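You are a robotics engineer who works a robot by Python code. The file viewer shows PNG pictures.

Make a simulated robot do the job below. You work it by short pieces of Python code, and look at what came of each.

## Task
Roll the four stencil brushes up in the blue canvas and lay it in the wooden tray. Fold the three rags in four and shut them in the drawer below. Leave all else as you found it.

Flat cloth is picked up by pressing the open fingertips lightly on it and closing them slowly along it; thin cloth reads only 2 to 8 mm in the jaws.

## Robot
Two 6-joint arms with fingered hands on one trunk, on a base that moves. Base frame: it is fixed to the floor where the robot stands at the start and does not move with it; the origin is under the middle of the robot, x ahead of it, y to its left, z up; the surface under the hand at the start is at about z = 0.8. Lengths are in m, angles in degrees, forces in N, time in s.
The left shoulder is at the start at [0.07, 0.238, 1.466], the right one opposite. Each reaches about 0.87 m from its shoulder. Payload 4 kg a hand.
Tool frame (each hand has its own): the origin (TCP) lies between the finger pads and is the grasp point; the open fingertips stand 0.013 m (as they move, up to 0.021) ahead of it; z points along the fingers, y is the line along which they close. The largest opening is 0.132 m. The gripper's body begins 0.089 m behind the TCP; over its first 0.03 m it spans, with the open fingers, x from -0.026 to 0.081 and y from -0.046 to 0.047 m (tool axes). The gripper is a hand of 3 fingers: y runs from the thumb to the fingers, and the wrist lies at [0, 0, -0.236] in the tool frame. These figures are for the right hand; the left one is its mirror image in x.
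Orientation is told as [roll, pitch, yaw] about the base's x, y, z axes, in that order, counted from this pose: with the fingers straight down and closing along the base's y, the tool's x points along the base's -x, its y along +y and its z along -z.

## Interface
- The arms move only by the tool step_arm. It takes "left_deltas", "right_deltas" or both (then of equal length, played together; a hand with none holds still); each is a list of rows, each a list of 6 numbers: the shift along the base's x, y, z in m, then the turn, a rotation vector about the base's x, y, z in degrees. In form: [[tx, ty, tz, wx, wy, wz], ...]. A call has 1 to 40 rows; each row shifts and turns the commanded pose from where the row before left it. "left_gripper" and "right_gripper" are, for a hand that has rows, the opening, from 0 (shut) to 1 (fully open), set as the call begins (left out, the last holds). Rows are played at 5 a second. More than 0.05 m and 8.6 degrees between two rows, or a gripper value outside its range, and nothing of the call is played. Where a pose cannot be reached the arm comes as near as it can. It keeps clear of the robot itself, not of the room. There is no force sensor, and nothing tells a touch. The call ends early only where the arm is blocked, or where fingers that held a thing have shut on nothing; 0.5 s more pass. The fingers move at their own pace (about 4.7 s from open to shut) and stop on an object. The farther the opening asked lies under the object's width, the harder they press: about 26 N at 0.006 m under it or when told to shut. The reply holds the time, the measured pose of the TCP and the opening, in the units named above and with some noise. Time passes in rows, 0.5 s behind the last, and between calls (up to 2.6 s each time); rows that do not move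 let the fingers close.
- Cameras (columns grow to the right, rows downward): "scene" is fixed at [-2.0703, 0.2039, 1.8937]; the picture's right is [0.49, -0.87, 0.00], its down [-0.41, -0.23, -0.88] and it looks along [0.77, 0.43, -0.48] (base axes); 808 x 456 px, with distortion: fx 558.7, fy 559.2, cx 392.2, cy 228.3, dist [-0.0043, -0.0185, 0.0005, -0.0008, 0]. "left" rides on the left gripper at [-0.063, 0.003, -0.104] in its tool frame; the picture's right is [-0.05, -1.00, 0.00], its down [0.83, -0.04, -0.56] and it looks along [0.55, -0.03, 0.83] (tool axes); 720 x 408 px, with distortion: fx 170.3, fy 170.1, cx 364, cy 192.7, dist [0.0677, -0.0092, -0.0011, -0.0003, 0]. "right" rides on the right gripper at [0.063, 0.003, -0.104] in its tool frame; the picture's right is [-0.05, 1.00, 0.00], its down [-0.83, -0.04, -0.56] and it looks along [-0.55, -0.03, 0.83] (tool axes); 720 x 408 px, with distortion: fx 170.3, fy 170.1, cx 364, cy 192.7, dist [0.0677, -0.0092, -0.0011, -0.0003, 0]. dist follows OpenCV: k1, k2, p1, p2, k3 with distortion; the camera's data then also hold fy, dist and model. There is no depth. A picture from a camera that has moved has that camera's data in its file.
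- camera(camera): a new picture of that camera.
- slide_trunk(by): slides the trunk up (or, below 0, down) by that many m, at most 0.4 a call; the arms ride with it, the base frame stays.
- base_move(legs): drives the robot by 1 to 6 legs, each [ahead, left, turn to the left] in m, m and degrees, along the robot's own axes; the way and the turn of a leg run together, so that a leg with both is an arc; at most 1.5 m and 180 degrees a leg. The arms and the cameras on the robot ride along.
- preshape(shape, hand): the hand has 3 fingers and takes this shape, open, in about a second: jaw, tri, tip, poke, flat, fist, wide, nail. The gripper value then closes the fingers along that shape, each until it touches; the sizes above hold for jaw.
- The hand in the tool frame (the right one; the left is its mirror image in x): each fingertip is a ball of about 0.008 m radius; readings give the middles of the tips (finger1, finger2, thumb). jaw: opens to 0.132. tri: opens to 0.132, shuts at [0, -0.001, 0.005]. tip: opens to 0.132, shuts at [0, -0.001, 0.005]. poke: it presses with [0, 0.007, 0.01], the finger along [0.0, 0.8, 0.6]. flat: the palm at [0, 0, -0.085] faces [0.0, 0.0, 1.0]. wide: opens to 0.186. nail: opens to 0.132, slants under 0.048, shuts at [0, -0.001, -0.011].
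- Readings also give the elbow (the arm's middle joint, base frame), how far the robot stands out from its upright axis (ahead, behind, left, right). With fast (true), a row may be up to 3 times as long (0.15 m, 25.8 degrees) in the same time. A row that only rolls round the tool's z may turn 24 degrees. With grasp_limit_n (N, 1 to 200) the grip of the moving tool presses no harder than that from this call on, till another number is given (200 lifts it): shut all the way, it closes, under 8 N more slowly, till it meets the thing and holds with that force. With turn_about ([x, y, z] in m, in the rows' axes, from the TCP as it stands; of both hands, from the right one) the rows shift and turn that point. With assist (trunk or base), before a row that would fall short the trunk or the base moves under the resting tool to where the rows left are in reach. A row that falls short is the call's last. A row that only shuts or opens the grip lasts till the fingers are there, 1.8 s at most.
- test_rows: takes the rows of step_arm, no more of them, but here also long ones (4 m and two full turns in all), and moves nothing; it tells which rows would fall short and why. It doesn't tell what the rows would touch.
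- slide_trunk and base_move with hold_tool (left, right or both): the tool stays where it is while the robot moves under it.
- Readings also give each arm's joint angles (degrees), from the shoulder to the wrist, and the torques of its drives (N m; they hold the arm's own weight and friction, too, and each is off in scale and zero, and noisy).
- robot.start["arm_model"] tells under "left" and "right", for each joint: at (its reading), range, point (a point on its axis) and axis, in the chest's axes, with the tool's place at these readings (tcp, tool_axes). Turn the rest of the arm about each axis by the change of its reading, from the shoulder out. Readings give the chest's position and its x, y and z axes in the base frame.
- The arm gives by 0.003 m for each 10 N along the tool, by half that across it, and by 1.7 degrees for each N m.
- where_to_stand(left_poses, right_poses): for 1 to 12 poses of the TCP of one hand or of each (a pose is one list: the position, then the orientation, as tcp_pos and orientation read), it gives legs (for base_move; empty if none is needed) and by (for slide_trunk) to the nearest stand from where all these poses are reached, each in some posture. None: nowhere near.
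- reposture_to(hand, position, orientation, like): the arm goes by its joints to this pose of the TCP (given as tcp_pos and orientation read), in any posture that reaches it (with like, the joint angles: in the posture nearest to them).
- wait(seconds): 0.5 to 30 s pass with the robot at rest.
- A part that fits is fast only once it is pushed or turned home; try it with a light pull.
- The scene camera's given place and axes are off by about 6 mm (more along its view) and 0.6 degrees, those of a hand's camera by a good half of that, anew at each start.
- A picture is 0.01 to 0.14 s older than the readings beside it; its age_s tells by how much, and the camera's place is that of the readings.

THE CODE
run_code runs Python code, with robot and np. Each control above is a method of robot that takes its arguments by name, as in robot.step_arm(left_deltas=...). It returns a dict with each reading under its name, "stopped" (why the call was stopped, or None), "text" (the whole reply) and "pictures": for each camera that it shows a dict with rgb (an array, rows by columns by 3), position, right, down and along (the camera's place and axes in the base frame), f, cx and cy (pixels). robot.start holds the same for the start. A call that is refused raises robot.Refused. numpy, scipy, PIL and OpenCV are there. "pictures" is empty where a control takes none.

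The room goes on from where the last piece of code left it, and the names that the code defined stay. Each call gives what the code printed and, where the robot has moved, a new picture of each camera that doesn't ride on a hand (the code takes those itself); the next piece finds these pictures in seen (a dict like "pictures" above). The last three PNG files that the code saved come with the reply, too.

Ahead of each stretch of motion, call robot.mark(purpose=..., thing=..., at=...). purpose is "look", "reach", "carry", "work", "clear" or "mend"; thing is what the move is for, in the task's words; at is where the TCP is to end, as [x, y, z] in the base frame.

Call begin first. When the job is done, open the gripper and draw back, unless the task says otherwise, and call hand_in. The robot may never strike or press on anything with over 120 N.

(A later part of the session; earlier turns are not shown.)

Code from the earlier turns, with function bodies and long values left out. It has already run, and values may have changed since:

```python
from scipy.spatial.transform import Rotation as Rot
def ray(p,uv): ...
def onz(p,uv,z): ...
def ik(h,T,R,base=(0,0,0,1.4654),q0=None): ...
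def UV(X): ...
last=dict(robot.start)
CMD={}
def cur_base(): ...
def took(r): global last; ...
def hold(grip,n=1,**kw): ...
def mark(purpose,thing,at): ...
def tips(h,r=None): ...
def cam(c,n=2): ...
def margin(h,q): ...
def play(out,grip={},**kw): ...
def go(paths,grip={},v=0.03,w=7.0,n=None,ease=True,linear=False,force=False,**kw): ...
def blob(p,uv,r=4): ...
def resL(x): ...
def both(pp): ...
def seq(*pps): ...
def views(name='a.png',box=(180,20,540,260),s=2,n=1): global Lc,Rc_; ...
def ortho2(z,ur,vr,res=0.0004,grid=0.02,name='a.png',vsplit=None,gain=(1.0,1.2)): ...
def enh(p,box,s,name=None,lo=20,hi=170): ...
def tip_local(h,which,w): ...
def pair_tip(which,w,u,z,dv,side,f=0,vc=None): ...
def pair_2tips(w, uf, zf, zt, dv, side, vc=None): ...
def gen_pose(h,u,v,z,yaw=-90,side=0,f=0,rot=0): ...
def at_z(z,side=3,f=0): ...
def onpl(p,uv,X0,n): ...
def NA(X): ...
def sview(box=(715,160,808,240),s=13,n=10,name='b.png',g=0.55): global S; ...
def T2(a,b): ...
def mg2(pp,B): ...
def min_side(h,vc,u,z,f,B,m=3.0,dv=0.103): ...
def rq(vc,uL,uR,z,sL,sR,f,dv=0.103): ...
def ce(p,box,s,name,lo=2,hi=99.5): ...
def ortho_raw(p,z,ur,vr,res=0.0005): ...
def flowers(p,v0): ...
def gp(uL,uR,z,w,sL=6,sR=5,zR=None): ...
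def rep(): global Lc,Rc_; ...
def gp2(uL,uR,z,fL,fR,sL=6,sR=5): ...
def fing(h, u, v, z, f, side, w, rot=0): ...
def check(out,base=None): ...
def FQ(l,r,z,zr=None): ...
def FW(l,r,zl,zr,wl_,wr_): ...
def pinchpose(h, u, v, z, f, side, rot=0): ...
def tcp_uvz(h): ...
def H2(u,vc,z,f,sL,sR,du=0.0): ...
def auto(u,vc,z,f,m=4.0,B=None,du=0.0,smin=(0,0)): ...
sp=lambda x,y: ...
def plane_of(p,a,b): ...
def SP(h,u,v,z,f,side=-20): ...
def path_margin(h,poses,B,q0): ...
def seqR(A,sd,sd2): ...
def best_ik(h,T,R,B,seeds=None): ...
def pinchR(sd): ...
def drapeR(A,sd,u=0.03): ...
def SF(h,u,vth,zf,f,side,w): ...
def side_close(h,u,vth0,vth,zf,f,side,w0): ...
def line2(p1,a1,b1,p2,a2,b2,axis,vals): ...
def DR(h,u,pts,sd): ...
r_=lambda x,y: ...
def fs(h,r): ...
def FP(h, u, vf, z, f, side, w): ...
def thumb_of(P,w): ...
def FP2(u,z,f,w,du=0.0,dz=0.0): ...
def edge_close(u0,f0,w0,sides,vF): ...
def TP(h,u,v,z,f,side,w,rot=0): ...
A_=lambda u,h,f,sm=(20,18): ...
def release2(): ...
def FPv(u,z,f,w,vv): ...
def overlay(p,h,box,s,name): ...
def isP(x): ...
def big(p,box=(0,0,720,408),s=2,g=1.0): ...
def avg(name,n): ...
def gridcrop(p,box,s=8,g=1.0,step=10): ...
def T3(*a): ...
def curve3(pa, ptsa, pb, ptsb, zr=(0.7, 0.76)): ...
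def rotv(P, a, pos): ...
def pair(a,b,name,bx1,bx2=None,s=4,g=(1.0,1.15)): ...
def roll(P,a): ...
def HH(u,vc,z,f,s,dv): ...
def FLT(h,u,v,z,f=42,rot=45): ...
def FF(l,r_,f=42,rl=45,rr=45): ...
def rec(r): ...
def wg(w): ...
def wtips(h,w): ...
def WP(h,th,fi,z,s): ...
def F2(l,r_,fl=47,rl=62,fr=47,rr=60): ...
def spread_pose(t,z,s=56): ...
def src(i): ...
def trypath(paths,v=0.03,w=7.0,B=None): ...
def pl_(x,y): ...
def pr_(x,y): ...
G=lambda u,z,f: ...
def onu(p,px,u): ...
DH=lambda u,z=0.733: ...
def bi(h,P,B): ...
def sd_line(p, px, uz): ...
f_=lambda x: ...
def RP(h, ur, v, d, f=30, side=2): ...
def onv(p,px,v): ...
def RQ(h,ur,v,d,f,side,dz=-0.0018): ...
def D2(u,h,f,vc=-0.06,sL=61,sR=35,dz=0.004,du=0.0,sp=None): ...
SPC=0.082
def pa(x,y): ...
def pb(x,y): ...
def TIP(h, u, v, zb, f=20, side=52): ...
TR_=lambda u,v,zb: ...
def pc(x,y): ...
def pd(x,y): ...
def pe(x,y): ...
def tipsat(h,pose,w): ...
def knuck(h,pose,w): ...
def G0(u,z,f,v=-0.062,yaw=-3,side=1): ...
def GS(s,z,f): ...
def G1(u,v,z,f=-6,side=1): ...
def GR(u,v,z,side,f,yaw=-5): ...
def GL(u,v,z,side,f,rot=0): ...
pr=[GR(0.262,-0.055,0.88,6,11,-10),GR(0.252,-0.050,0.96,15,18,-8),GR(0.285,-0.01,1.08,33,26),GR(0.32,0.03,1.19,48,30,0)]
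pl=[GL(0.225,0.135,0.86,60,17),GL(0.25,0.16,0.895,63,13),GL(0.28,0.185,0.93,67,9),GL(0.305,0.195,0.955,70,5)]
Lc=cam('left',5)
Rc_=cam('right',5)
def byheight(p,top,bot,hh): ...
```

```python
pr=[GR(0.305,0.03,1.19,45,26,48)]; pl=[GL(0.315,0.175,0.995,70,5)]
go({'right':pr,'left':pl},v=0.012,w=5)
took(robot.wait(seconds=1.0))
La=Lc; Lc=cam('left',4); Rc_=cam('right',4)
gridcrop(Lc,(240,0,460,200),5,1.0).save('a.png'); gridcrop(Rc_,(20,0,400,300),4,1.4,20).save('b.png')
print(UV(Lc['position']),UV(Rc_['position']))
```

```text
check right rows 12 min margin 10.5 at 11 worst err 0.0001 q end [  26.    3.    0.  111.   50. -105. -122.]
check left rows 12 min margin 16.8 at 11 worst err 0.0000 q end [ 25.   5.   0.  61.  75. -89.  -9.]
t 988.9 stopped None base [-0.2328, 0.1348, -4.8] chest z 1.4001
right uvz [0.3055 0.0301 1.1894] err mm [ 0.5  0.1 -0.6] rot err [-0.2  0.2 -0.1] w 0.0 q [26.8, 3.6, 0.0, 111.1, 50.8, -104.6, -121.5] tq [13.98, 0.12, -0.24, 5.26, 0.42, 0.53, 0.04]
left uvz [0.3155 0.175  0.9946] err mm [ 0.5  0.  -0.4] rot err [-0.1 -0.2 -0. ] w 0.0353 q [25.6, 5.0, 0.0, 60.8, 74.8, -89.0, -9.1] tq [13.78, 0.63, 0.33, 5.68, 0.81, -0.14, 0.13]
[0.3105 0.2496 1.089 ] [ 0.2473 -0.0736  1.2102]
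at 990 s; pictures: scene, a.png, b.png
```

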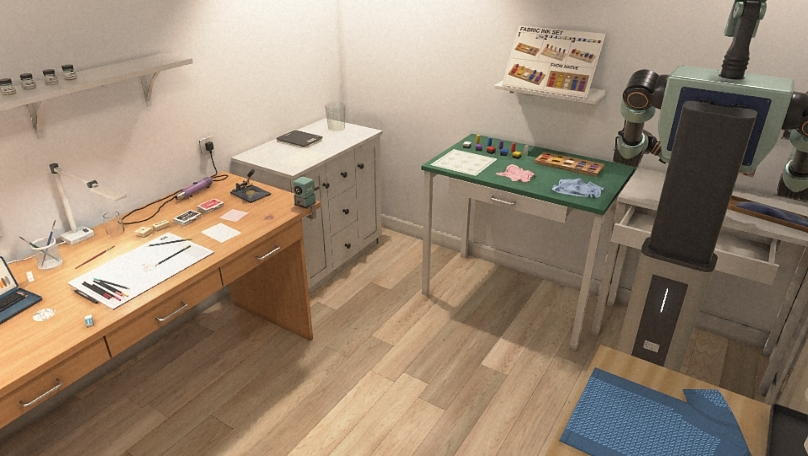

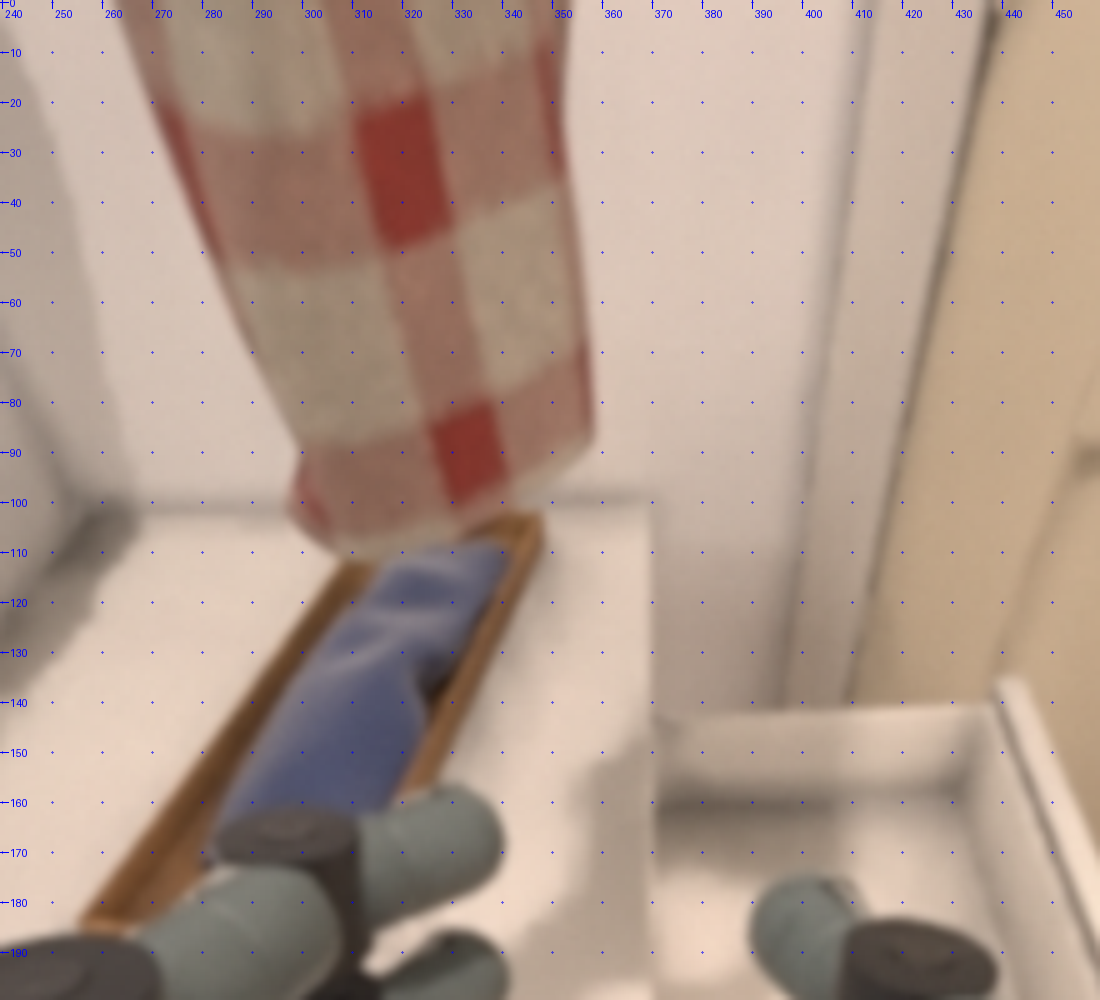

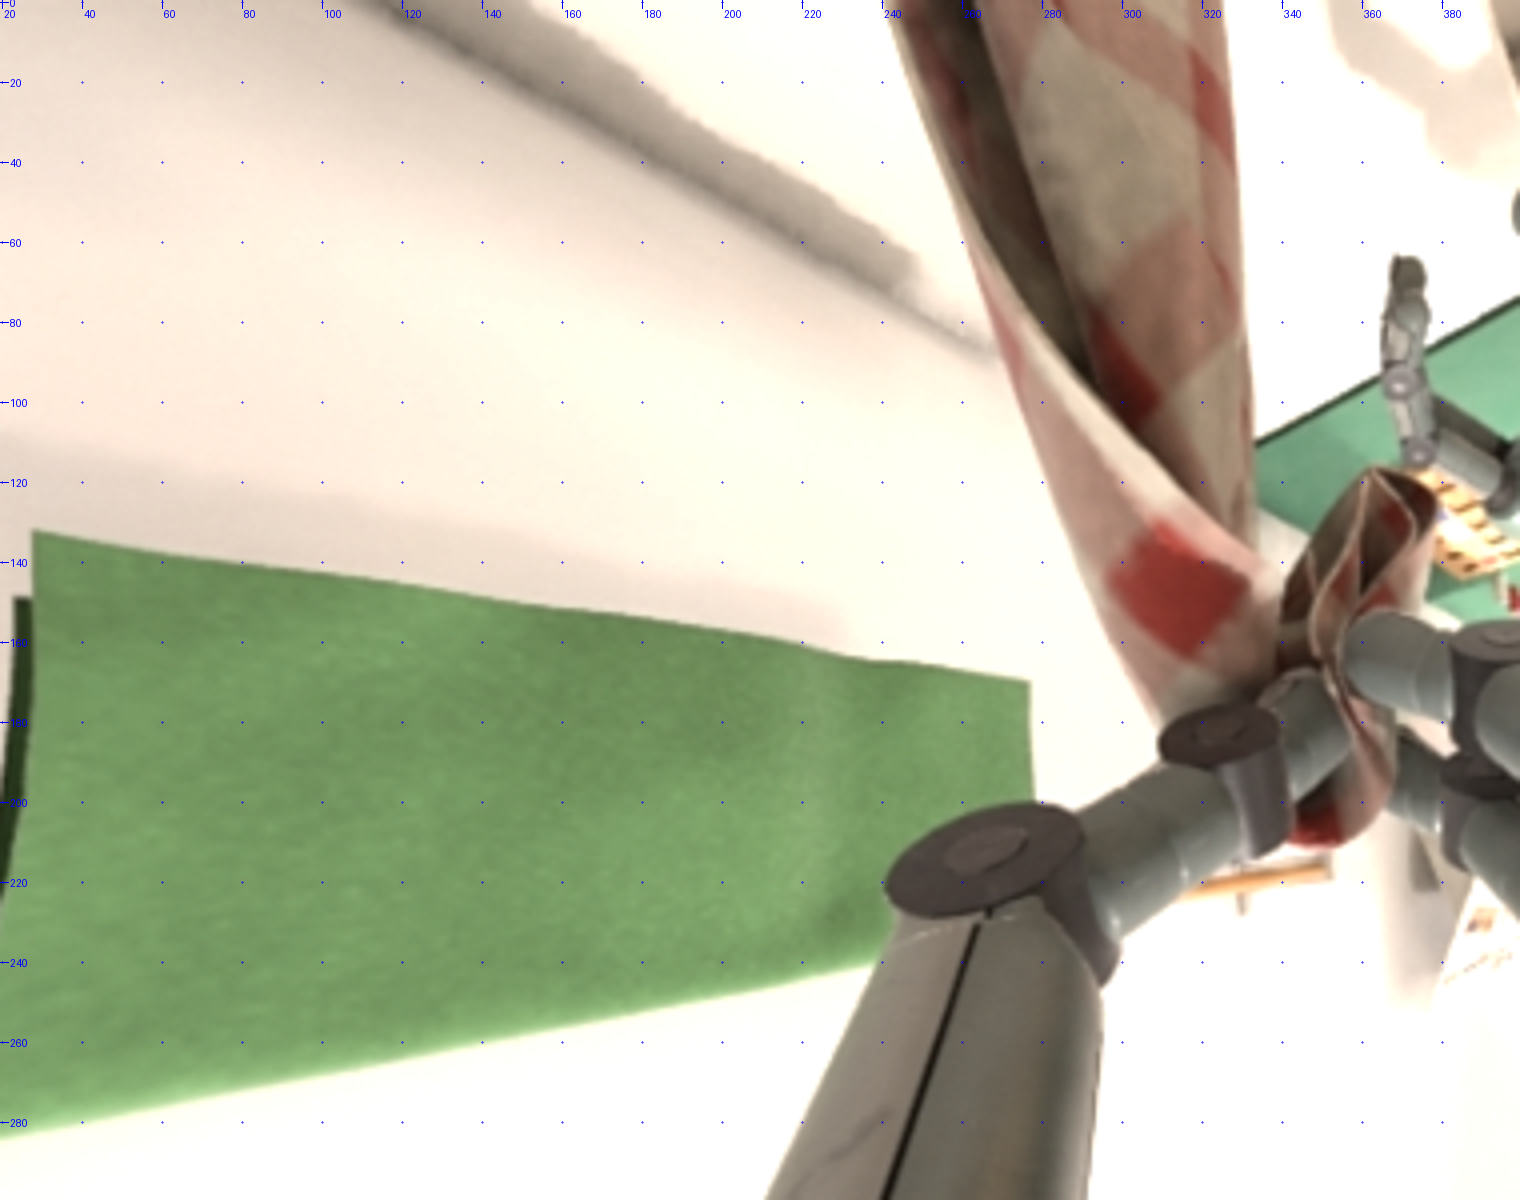

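```python
for nm,t,b in [('crease',(274,23),(301,90)),('pink',(295,27),(314,88)),('red',(318,21),(332,81)),('mid',(349,10),(356,69))]:
    print(nm,byheight(Lc,t,b,0.042))
for z in (0.975,0.985,0.995): print(z,[np.round(UV(onz(Lc,p,z)),3).tolist() for p in [(298,103),(309,112),(335,103),(357,90)]])
B=cur_base()
for (u,v,z,side,f,yaw) in [(0.29,0.03,1.19,45,26,88),(0.29,0.03,1.19,45,20,85),(0.28,0.03,1.19,48,24,88)]:
    print('R',u,v,z,side,f,yaw,bi('right',GR(u,v,z,side,f,yaw),B))
for (u,v,z,side,f,rot) in [(0.35,0.07,1.0,70,0,0),(0.35,0.07,1.0,70,0,10),(0.35,0.07,1.0,70,0,20),(0.33,0.07,1.0,70,0,20),(0.33,0.07,1.0,70,0,-20)]:
    P=GL(u,v,z,side,f,rot); print('L',u,v,z,side,f,rot,np.round(UV(P[1][:,2]),2),bi('left',P,B))
```

```text
crease [0.3743 0.08   1.0184]
pink [0.3668 0.0638 1.0133]
red [0.3505 0.0503 1.0138]
mid [0.3266 0.0272 1.0155]
0.975 [[0.409, 0.013, 0.975], [0.39, 0.036, 0.975], [0.359, 0.015, 0.975], [0.331, -0.02, 0.975]]
0.985 [[0.401, 0.034, 0.985], [0.383, 0.055, 0.985], [0.355, 0.036, 0.985], [0.329, 0.004, 0.985]]
0.995 [[0.392, 0.055, 0.995], [0.376, 0.074, 0.995], [0.35, 0.056, 0.995], [0.327, 0.027, 0.995]]
R 0.29 0.03 1.19 45 26 88 (9.7, [24, 3, 0, 114, 51, -105, -161])
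R 0.29 0.03 1.19 45 20 85 (5.8, [27, 3, 0, 111, 52, -109, -154])
R 0.28 0.03 1.19 48 24 88 (10.7, [24, 5, 0, 114, 56, -104, -159])
L 0.35 0.07 1.0 70 0 0 [-0.   -0.94 -0.34] (9.1, [37, -6, 0, 44, 66, -82, -7])
L 0.35 0.07 1.0 70 0 10 [ 0.16 -0.93 -0.34] (4.8, [26, -7, 0, 60, 64, -76, 2])
L 0.35 0.07 1.0 70 0 20 [ 0.32 -0.88 -0.34] (0.4, [18, -9, 0, 71, 60, -68, 8])
L 0.33 0.07 1.0 70 0 20 [ 0.32 -0.88 -0.34] (-0.2, [14, -10, 0, 77, 59, -69, 10])
L 0.33 0.07 1.0 70 0 -20 [-0.32 -0.88 -0.34] (-99.0, None)
at 990 s; pictures: none, as the robot has not moved
```

```python
pr=[GR(0.29,0.03,1.19,45,26,90)]; pl=[GL(0.328,0.155,1.015,70,0)]
go({'right':pr,'left':pl},{'left':0.04},v=0.012,w=5)
took(robot.wait(seconds=1.0))
La=Lc; Lc=cam('left',4); Rc_=cam('right',4)
gridcrop(Lc,(260,0,460,220),5,1.0).save('a.png'); gridcrop(Rc_,(240,0,560,240),4,1.2,20).save('b.png')
print(UV(Lc['position']),UV(Rc_['position']))
```

```text
check right rows 11 min margin 9.3 at 10 worst err 0.0001 q end [  24.    3.    0.  114.   51. -105. -163.]
check left rows 11 min margin 15.8 at 10 worst err 0.0000 q end [ 29.   3.   0.  59.  73. -90.  -2.]
t 992.7 stopped None base [-0.2328, 0.1348, -4.8] chest z 1.4001
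right uvz [0.2905 0.0304 1.1894] err mm [ 0.5  0.4 -0.6] rot err [-0.1 -0.   0.1] w 0.0 q [24.7, 4.0, 0.0, 114.4, 51.6, -105.1, -162.5] tq [13.32, 0.17, -0.21, 4.93, 0.36, 0.52, 0.0]
left uvz [0.3285 0.155  1.0149] err mm [ 0.5 -0.  -0.1] rot err [ 0.1  0.1 -0.1] w 0.0406 q [29.6, 2.7, 0.0, 58.7, 72.2, -90.5, -2.0] tq [14.68, 0.18, 0.32, 5.21, 0.81, -0.05, 0.12]
[0.3325 0.2292 1.1096] [ 0.2734 -0.0865  1.2152]
at 994 s; pictures: scene, a.png, b.png
```

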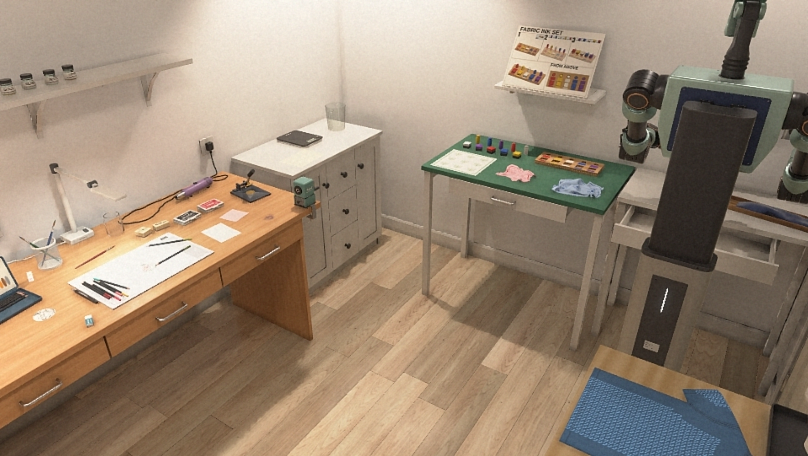

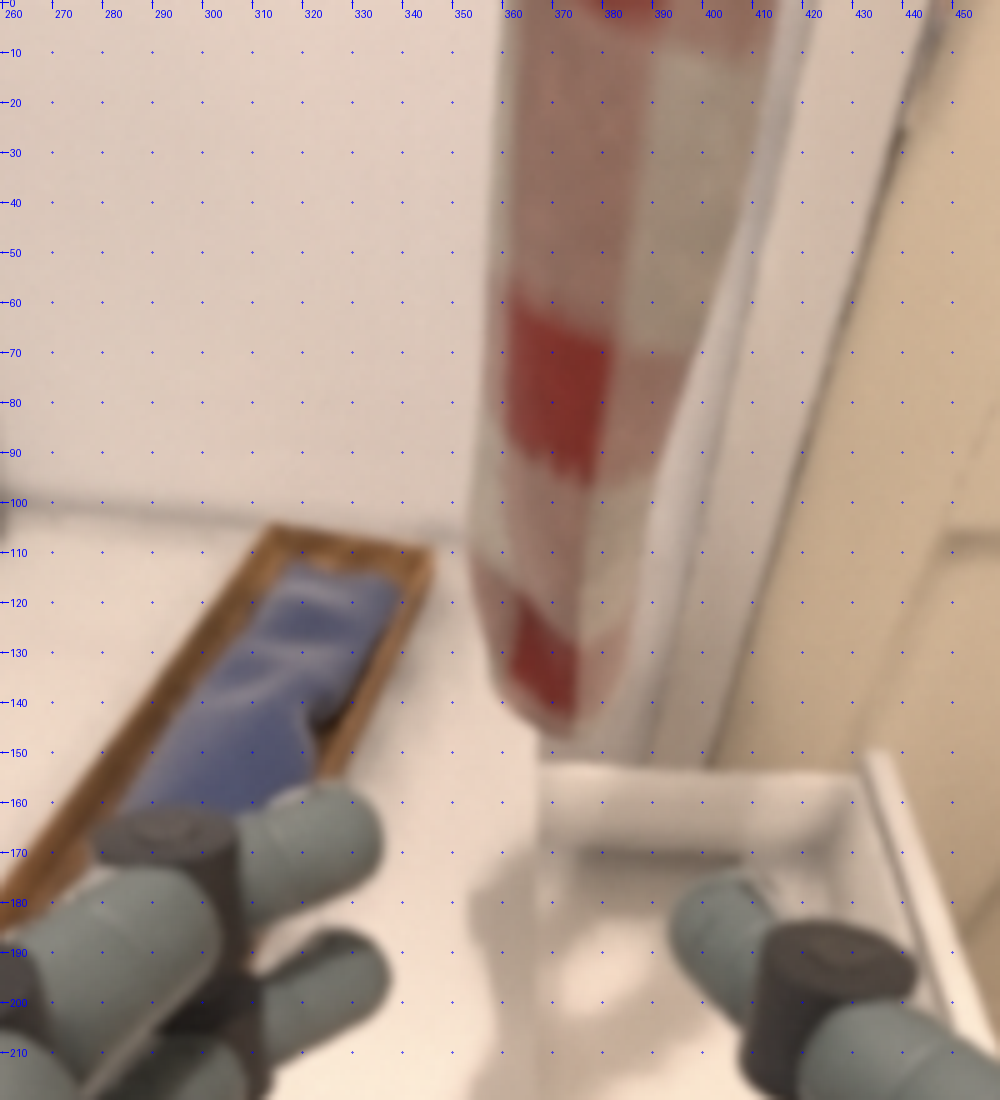

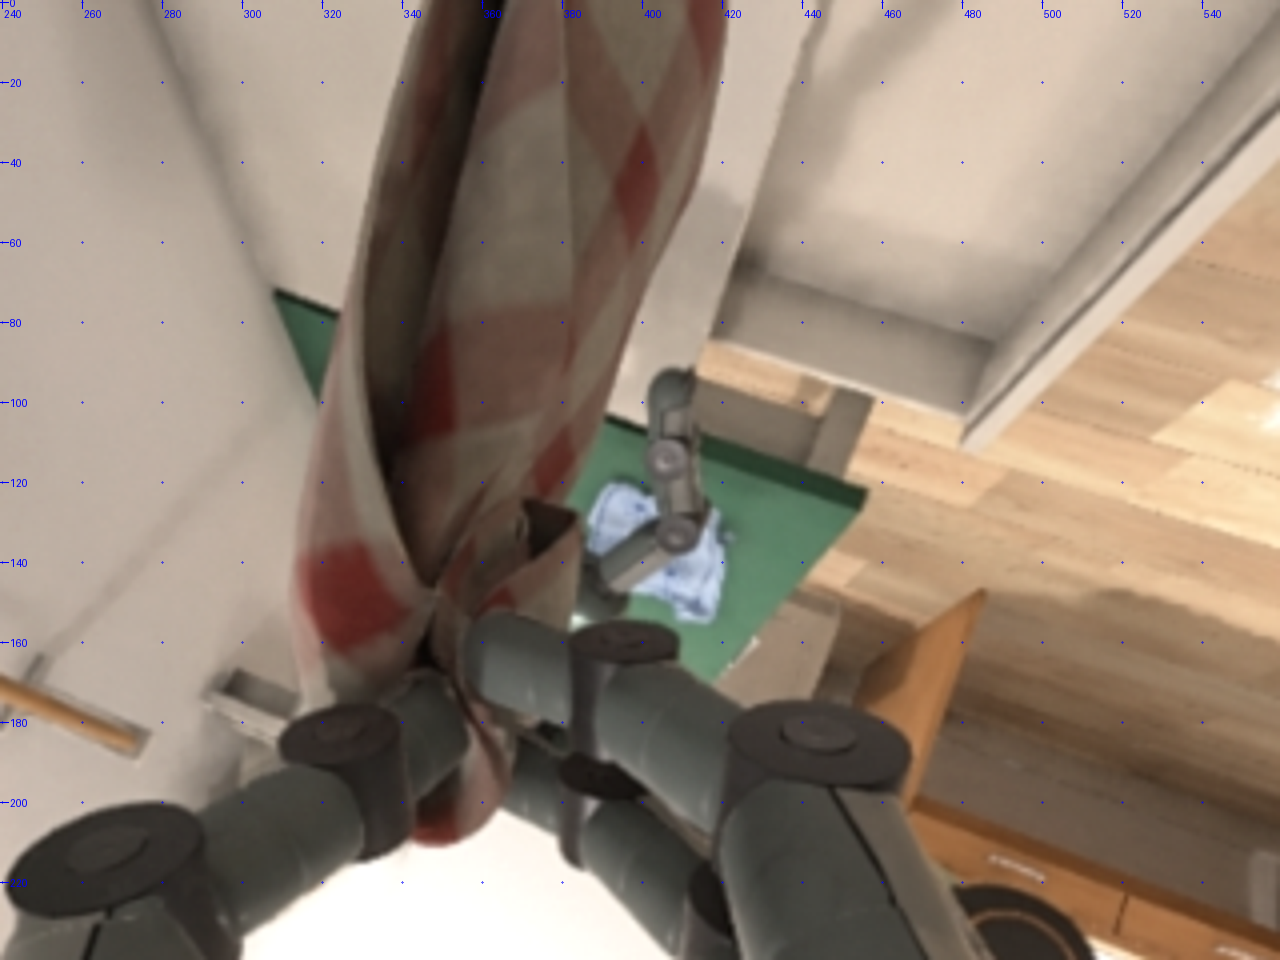

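```python
print(byheight(Lc,(372,65),(369,123),0.042), byheight(Lc,(381,6),(373,94),0.042),byheight(Lc,(373,94),(369,141),0.042))
for z in (0.985,0.995,1.005): print(z,[np.round(UV(onz(Lc,p,z)),3).tolist() for p in [(372,148),(358,138),(385,135)]])
```

```text
[0.3261 0.0876 1.0222] [0.3251 0.0941 1.0491] [0.3249 0.091  1.0058]
0.985 [[0.32, 0.075, 0.985], [0.336, 0.059, 0.985], [0.304, 0.051, 0.985]]
0.995 [[0.321, 0.088, 0.995], [0.336, 0.073, 0.995], [0.306, 0.065, 0.995]]
1.005 [[0.322, 0.1, 1.005], [0.336, 0.086, 1.005], [0.309, 0.079, 1.005]]
at 994 s; pictures: none, as the robot has not moved
```

```python
go({'left':[GL(0.322,0.115,1.018,70,0),GL(0.321,0.081,1.016,70,0)]},v=0.012,w=4)
L1=cam('left',3)
hold({'left':0.0},n=1,grasp_limit_n=16)
if last['left_grip_width']>0.008: hold({'left':0.0},n=1)
Lc=cam('left',3); print(tips('left'))
pair(L1,Lc,'a.png',(290,80,440,250),s=6,g=(1.1,1.1))
```

```text
check left rows 9 min margin 6.9 at 8 worst err 0.0001 q end [ 28.  -5.   0.  61.  65. -87.  -0.]
t 996.2 stopped None base [-0.2328, 0.1348, -4.8] chest z 1.4001
left uvz [0.3211 0.0811 1.0153] err mm [ 0.1  0.1 -0.7] rot err [ 0.1  0.1 -0.1] w 0.0406 q [28.2, -5.7, 0.0, 60.7, 64.9, -86.7, 0.1] tq [14.03, -1.45, 0.39, 5.74, 0.9, -0.08, 0.09]
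t 998.8 stopped None base [-0.2328, 0.1348, -4.8] chest z 1.4001
left uvz [0.321  0.0812 1.0161] err mm [0.  0.2 0.1] rot err [ 0.1  0.1 -0.1] w 0.0 q [28.2, -5.7, 0.0, 60.9, 64.9, -86.8, 0.2] tq [14.08, -1.84, 0.37, 5.53, 0.88, -0.06, 0.09]
[[0.3255 0.0717 1.0253]
 [0.3236 0.0799 1.0031]
 [0.3146 0.0757 1.0139]]
at 999 s; pictures: scene, a.png
```

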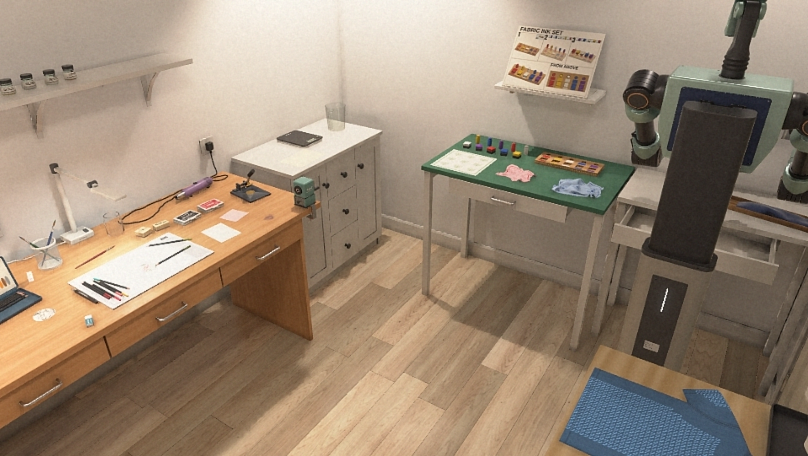

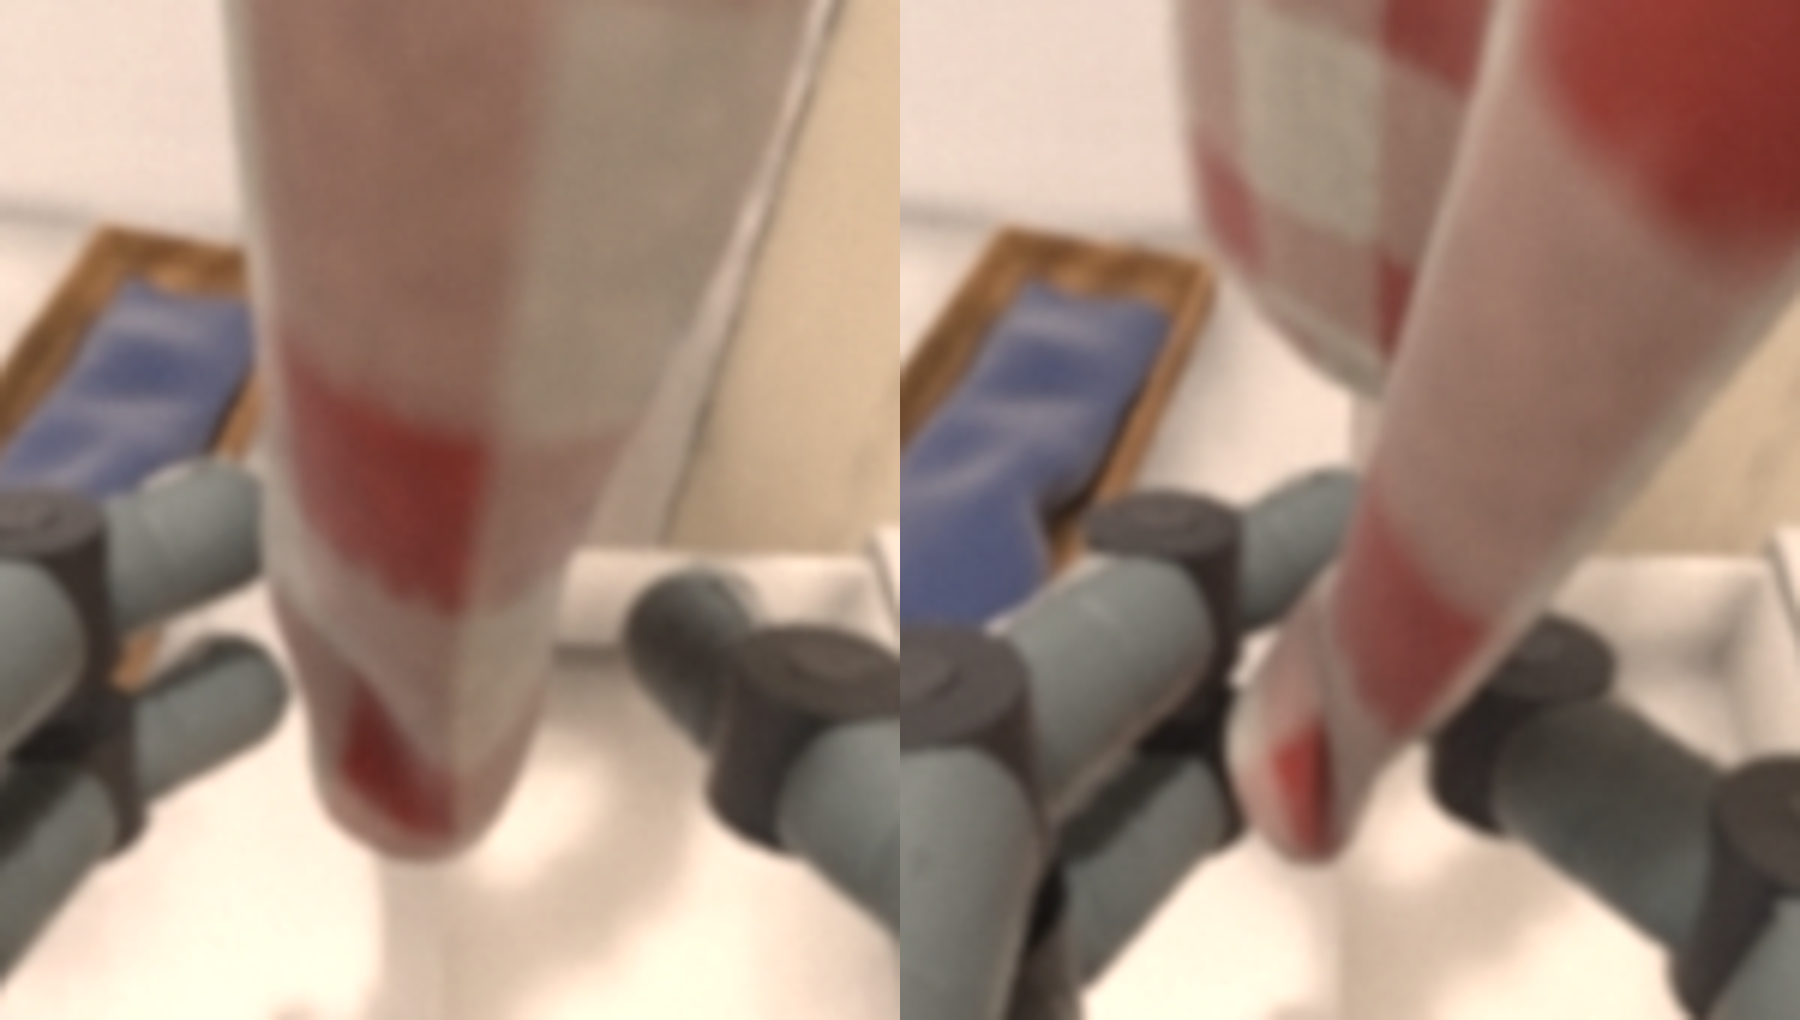

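```python
B=cur_base()
def rollz(P,a): return (P[0],P[1]@Rot.from_euler('z',a,degrees=True).as_matrix())
q0=np.array(last['left_joint angles'],float)
for a in (30,-30):
    P=rollz(CMD['left'],a); q,e=ik('left',P[0],P[1],B,q0); print(a,np.round(q),np.round(UV(-P[1][:,0]),2))
for (u,v,z,side,f,rot) in [(0.40,0.17,1.18,42,32,-20),(0.38,0.17,1.18,45,30,-10),(0.38,0.18,1.18,45,35,-20),(0.38,0.18,1.18,50,35,0)]:
    P=GL(u,v,z,side,f,rot); print('L',u,v,z,side,f,rot,np.round(UV(P[1][:,2]),2),'y',np.round(UV(P[1][:,1]),2),bi('left',P,B))
for (u,v,z,side,f) in [(0.357,0.158,1.093,78,0),(0.35,0.05,1.093,78,0)]:
    print('R',bi('right',gen_pose('right',u,v,z,side=side,f=f),B))
for (u,h,f) in [(0.16,0.26,15),(0.22,0.17,15),(0.28,0.11,18),(0.21,0.04,15)]:
    pp=D2(u,h,f,vc=0.11,sL=46,sR=46,sp=0.085); print(u,h,f,bi('left',pp['left'],B),bi('right',pp['right'],B))
print(SPC)
```

```text
30 [ 28.  -5.   0.  61.  65. -87. -30.] [-0.5  -0.3   0.81]
-30 [ 28.  -5.   0.  61.  65. -87.  30.] [ 0.5  -0.3   0.81]
L 0.4 0.17 1.18 42 32 -20 [ 0.14 -0.76 -0.63] y [ 0.8  -0.29  0.53] (14.0, [45, 0, 0, 75, 51, -101, -13])
L 0.38 0.17 1.18 45 30 -10 [ 0.23 -0.76 -0.61] y [ 0.85 -0.15  0.5 ] (15.2, [38, 0, 0, 87, 50, -99, -1])
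L 0.38 0.18 1.18 45 35 -20 [ 0.14 -0.8  -0.58] y [ 0.77 -0.28  0.57] (14.4, [41, 3, 0, 81, 57, -101, -13])
L 0.38 0.18 1.18 50 35 0 [ 0.37 -0.77 -0.53] y [0.82 0.   0.57] (15.3, [31, 2, 0, 95, 52, -90, 1])
R (11.9, [36, -6, 0, 55, 73, -88, 2])
R (20.7, [35, 6, 0, 57, 83, -94, 2])
0.16 0.26 15 (2.3, [-11, -7, 0, 112, 39, -89, -4]) (6.2, [-10, -5, 0, 113, 41, -91, -3])
0.22 0.17 15 (5.2, [1, -4, 0, 84, 43, -76, -14]) (8.3, [1, -3, 0, 86, 44, -78, -13])
0.28 0.11 18 (6.5, [15, -3, 0, 55, 50, -63, -28]) (9.2, [15, -2, 0, 57, 50, -65, -27])
0.21 0.04 15 (6.6, [10, -3, 0, 47, 54, -57, -37]) (9.4, [10, -2, 0, 50, 53, -59, -35])
0.082
at 999 s; pictures: none, as the robot has not moved
```

```python
def GLr(u,v,z,side,f,rot=0,a=180): return rollz(GL(u,v,z,side,f,rot),-a)
pl=[GLr(0.315,0.10,1.07,66,8,0,40),GLr(0.31,0.145,1.15,58,22,0,100)]
pr=[GR(0.36,0.03,1.20,47,26,70),GR(0.42,0.04,1.13,50,24,40)]
go({'left':pl,'right':pr},v=0.02,w=7)
L1=cam('left',2)
hold({'right':0.034},n=1)
L2=cam('left',2); R2=cam('right',2)
pair(L1,L2,'a.png',(120,0,600,408),s=2,g=(1.0,1.0)); big(R2,(120,0,600,408),2).save('b.png')
```

```text
check left rows 14 min margin 6.0 at 4 worst err 0.0001 q end [ 23.  -1.   0. 101.  57. -96. 110.]
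check right rows 14 min margin 9.9 at 0 worst err 0.0001 q end [  40.    2.    0.   73.   52.  -90. -132.]
t 1002.5 stopped None base [-0.2328, 0.1348, -4.8] chest z 1.4001
left uvz [0.3106 0.1462 1.1502] err mm [0.6 1.2 0.2] rot err [-0.  -0.1 -0. ] w 0.0 q [23.2, -1.4, 0.0, 100.6, 57.0, -96.0, 109.8] tq [12.84, -0.37, 0.3, 4.95, 0.74, 0.36, 0.03]
right uvz [0.4206 0.0401 1.1298] err mm [ 0.6  0.1 -0.2] rot err [-0.   0.1  0.4] w 0.0 q [40.3, 2.4, 0.0, 72.6, 52.6, -90.3, -131.9] tq [16.95, 0.54, -0.09, 6.81, 0.53, 0.39, 0.05]
t 1003.6 stopped None base [-0.2328, 0.1348, -4.8] chest z 1.4001
right uvz [0.4206 0.04   1.1299] err mm [ 0.6  0.  -0.1] rot err [-0.  -0.   0.4] w 0.0347 q [40.3, 2.4, 0.0, 72.6, 52.6, -90.3, -131.8] tq [17.49, 0.71, -0.21, 6.46, 0.65, 0.35, 0.04]
at 1004 s; pictures: scene, a.png, b.png
```

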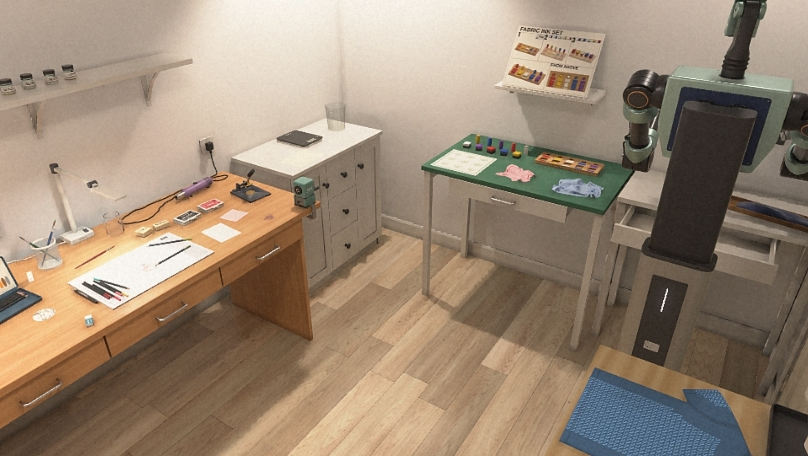

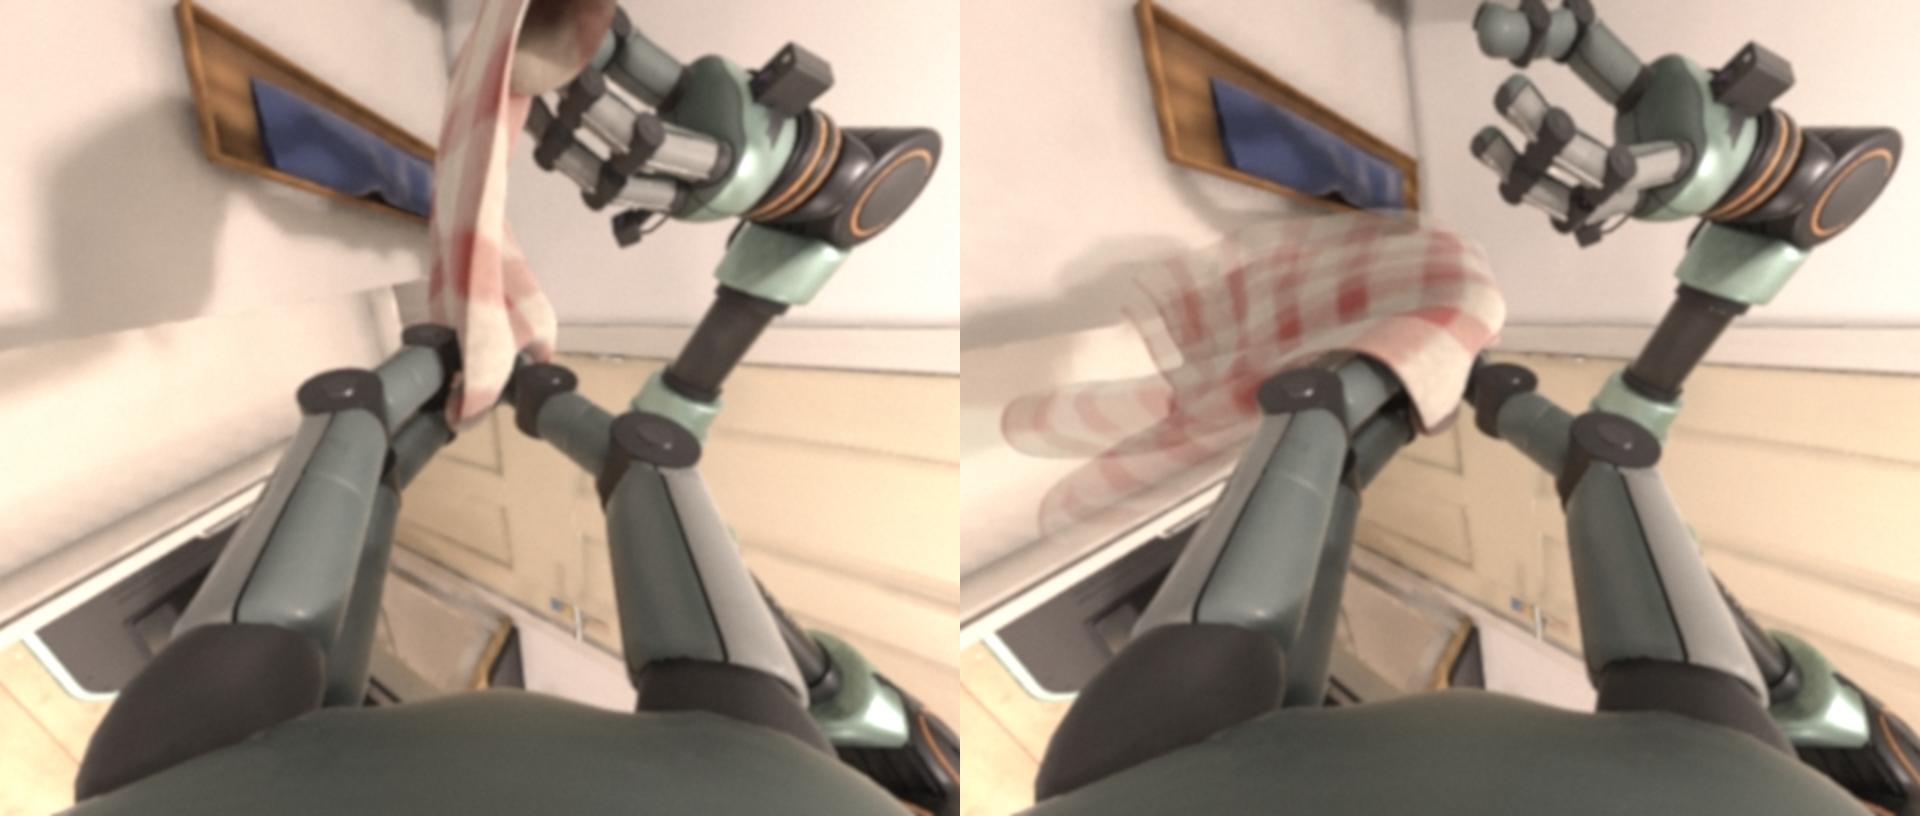

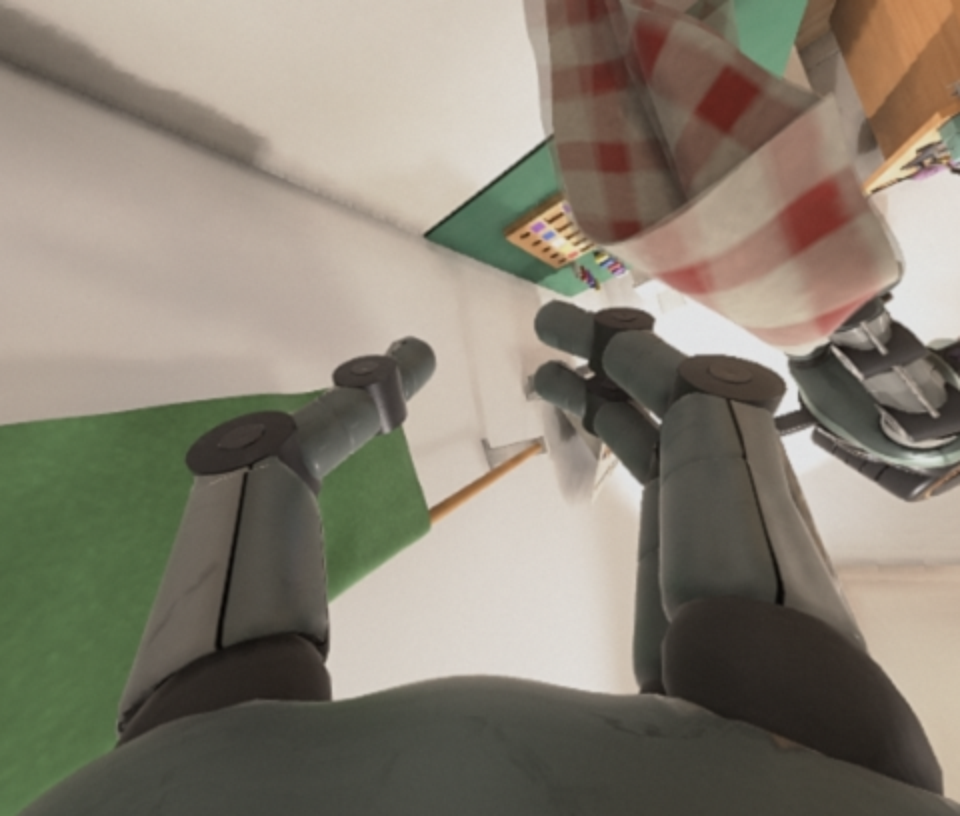

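```python
def GR9(u,v,z,side,f,rot=0): return gen_pose('right',u,v,z,side=side,f=f,rot=rot)
pl=[GLr(0.345,0.165,1.17,50,27,-10,140),GLr(0.38,0.175,1.18,42,32,-20,177)]
pr=[GR(0.39,0.025,1.11,62,14,-25),GR9(0.355,0.04,1.095,78,0)]
go({'left':pl,'right':pr},v=0.02,w=7.5)
took(robot.wait(seconds=1.5))
Lc=cam('left',3); Rc_=cam('right',3)
big(Lc,(160,0,560,340),3).save('a.png'); gridcrop(Rc_,(240,0,480,240),5,1.1,10).save('b.png')
print(UV(Lc['position']),UV(Rc_['position']))
```

```text
check left rows 23 min margin 5.5 at 22 worst err 0.0001 q end [  42.    1.    0.   82.   52. -103.  167.]
check right rows 23 min margin 18.7 at 17 worst err 0.0001 q end [ 36.   7.   0.  55.  84. -95.   1.]
t 1011.6 stopped None base [-0.2328, 0.1348, -4.8] chest z 1.4001
left uvz [0.3802 0.1756 1.1803] err mm [0.2 0.6 0.3] rot err [ 0.3 -0.1  0.1] w 0.0 q [41.8, 0.3, 0.0, 82.0, 51.5, -103.2, 166.7] tq [16.43, -0.49, 0.35, 4.89, 0.55, 0.39, 0.04]
right uvz [0.3561 0.0397 1.0943] err mm [ 1.1 -0.3 -0.7] rot err [ 0.1 -0.  -0.2] w 0.0344 q [36.5, 7.6, 0.0, 55.5, 84.4, -94.8, 1.1] tq [16.77, 1.23, -0.19, 6.19, 0.98, 0.03, -0.02]
[0.4032 0.2907 1.2082] [ 0.36   -0.0498  1.1756]
at 1013 s; pictures: scene, a.png, b.png
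```

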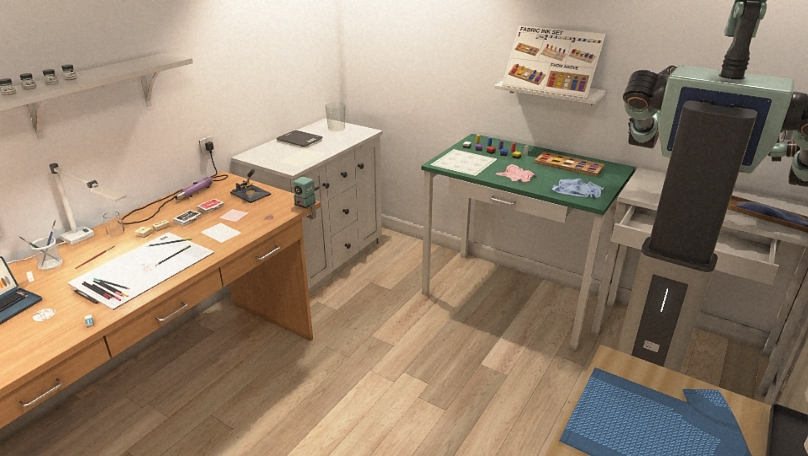

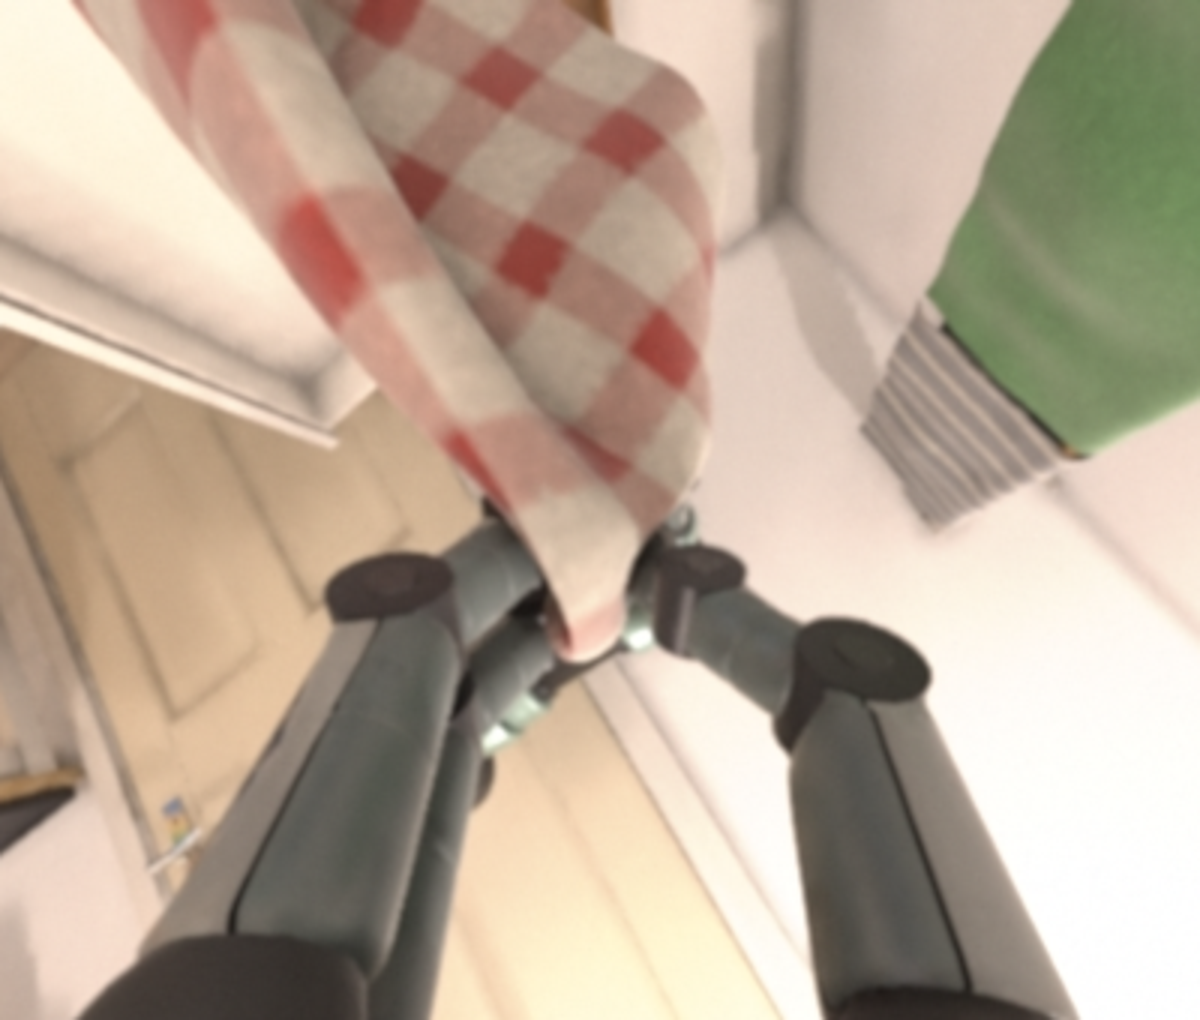

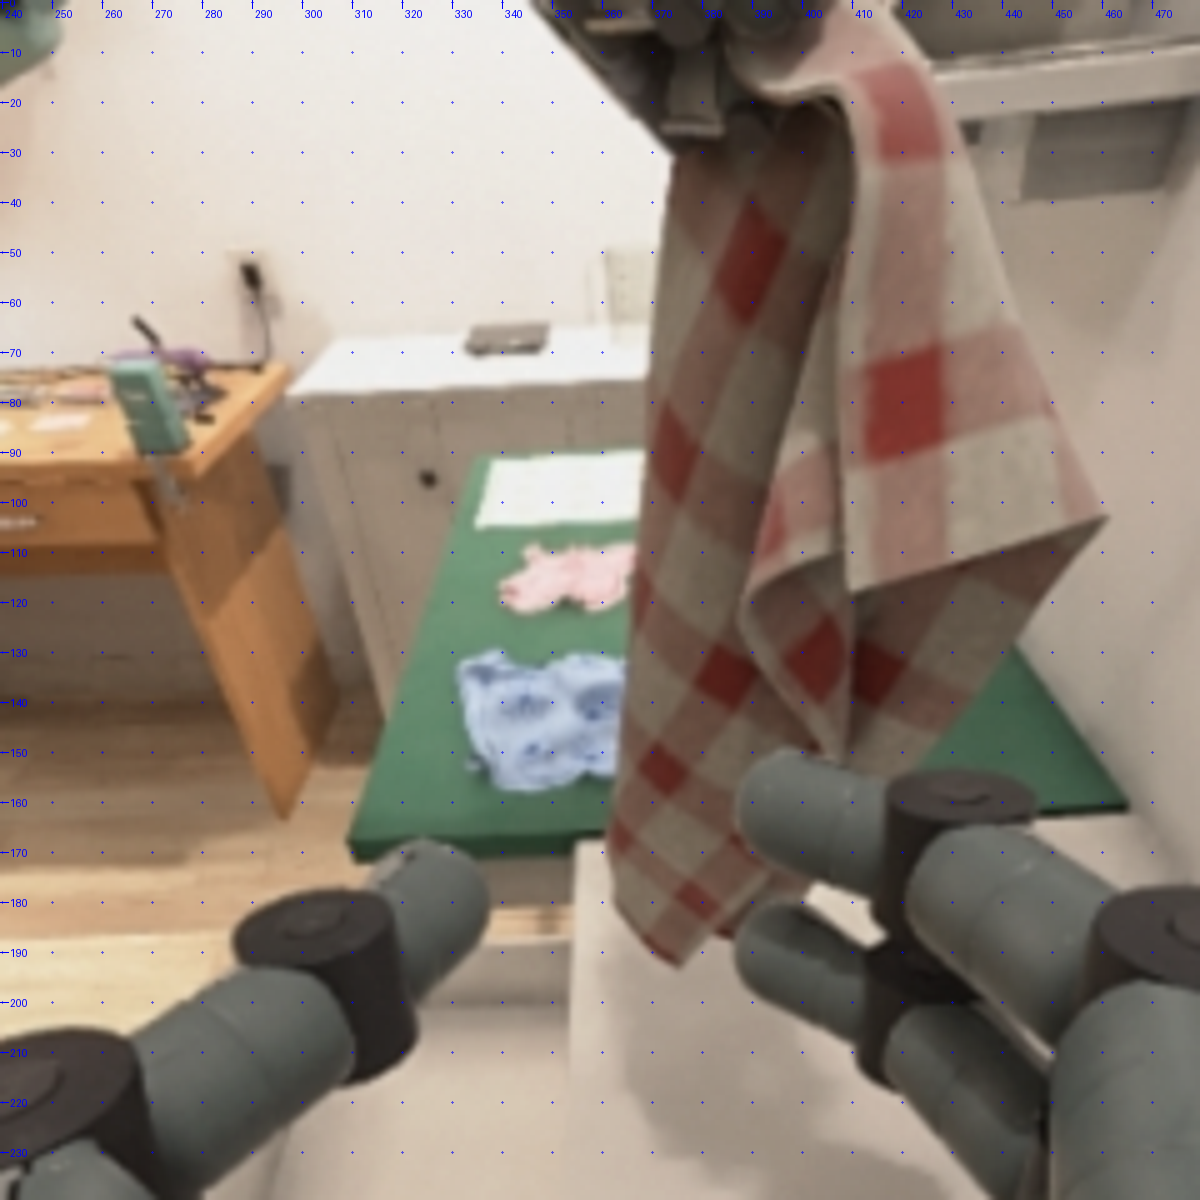

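```python
Lc=cam('left',6); Rc_=cam('right',6)
gridcrop(Rc_,(355,0,475,200),7,1.5,10).save('b.png'); gridcrop(Lc,(160,0,440,230),5,1.0,20).save('a.png')
for v in (0.12,0.14,0.16,0.18): print(v,[np.round(UV(onv(Rc_,p,v)),3).tolist() for p in [(407,20),(409,117),(461,103),(389,120),(405,151),(376,193)]])
```

```text
0.12 [[0.38, 0.149, 1.168], [0.392, 0.15, 1.105], [0.437, 0.153, 1.114], [0.373, 0.148, 1.103], [0.393, 0.15, 1.067], [0.36, 0.147, 1.0]]
0.14 [[0.383, 0.169, 1.168], [0.395, 0.17, 1.096], [0.445, 0.174, 1.106], [0.374, 0.168, 1.094], [0.396, 0.17, 1.054], [0.36, 0.167, 0.98]]
0.16 [[0.385, 0.189, 1.167], [0.398, 0.19, 1.088], [0.454, 0.195, 1.099], [0.375, 0.189, 1.086], [0.4, 0.191, 1.042], [0.359, 0.187, 0.959]]
0.18 [[0.387, 0.21, 1.166], [0.402, 0.211, 1.079], [0.463, 0.215, 1.092], [0.376, 0.209, 1.077], [0.403, 0.211, 1.029], [0.359, 0.208, 0.939]]
at 1013 s; pictures: b.png, a.png
```

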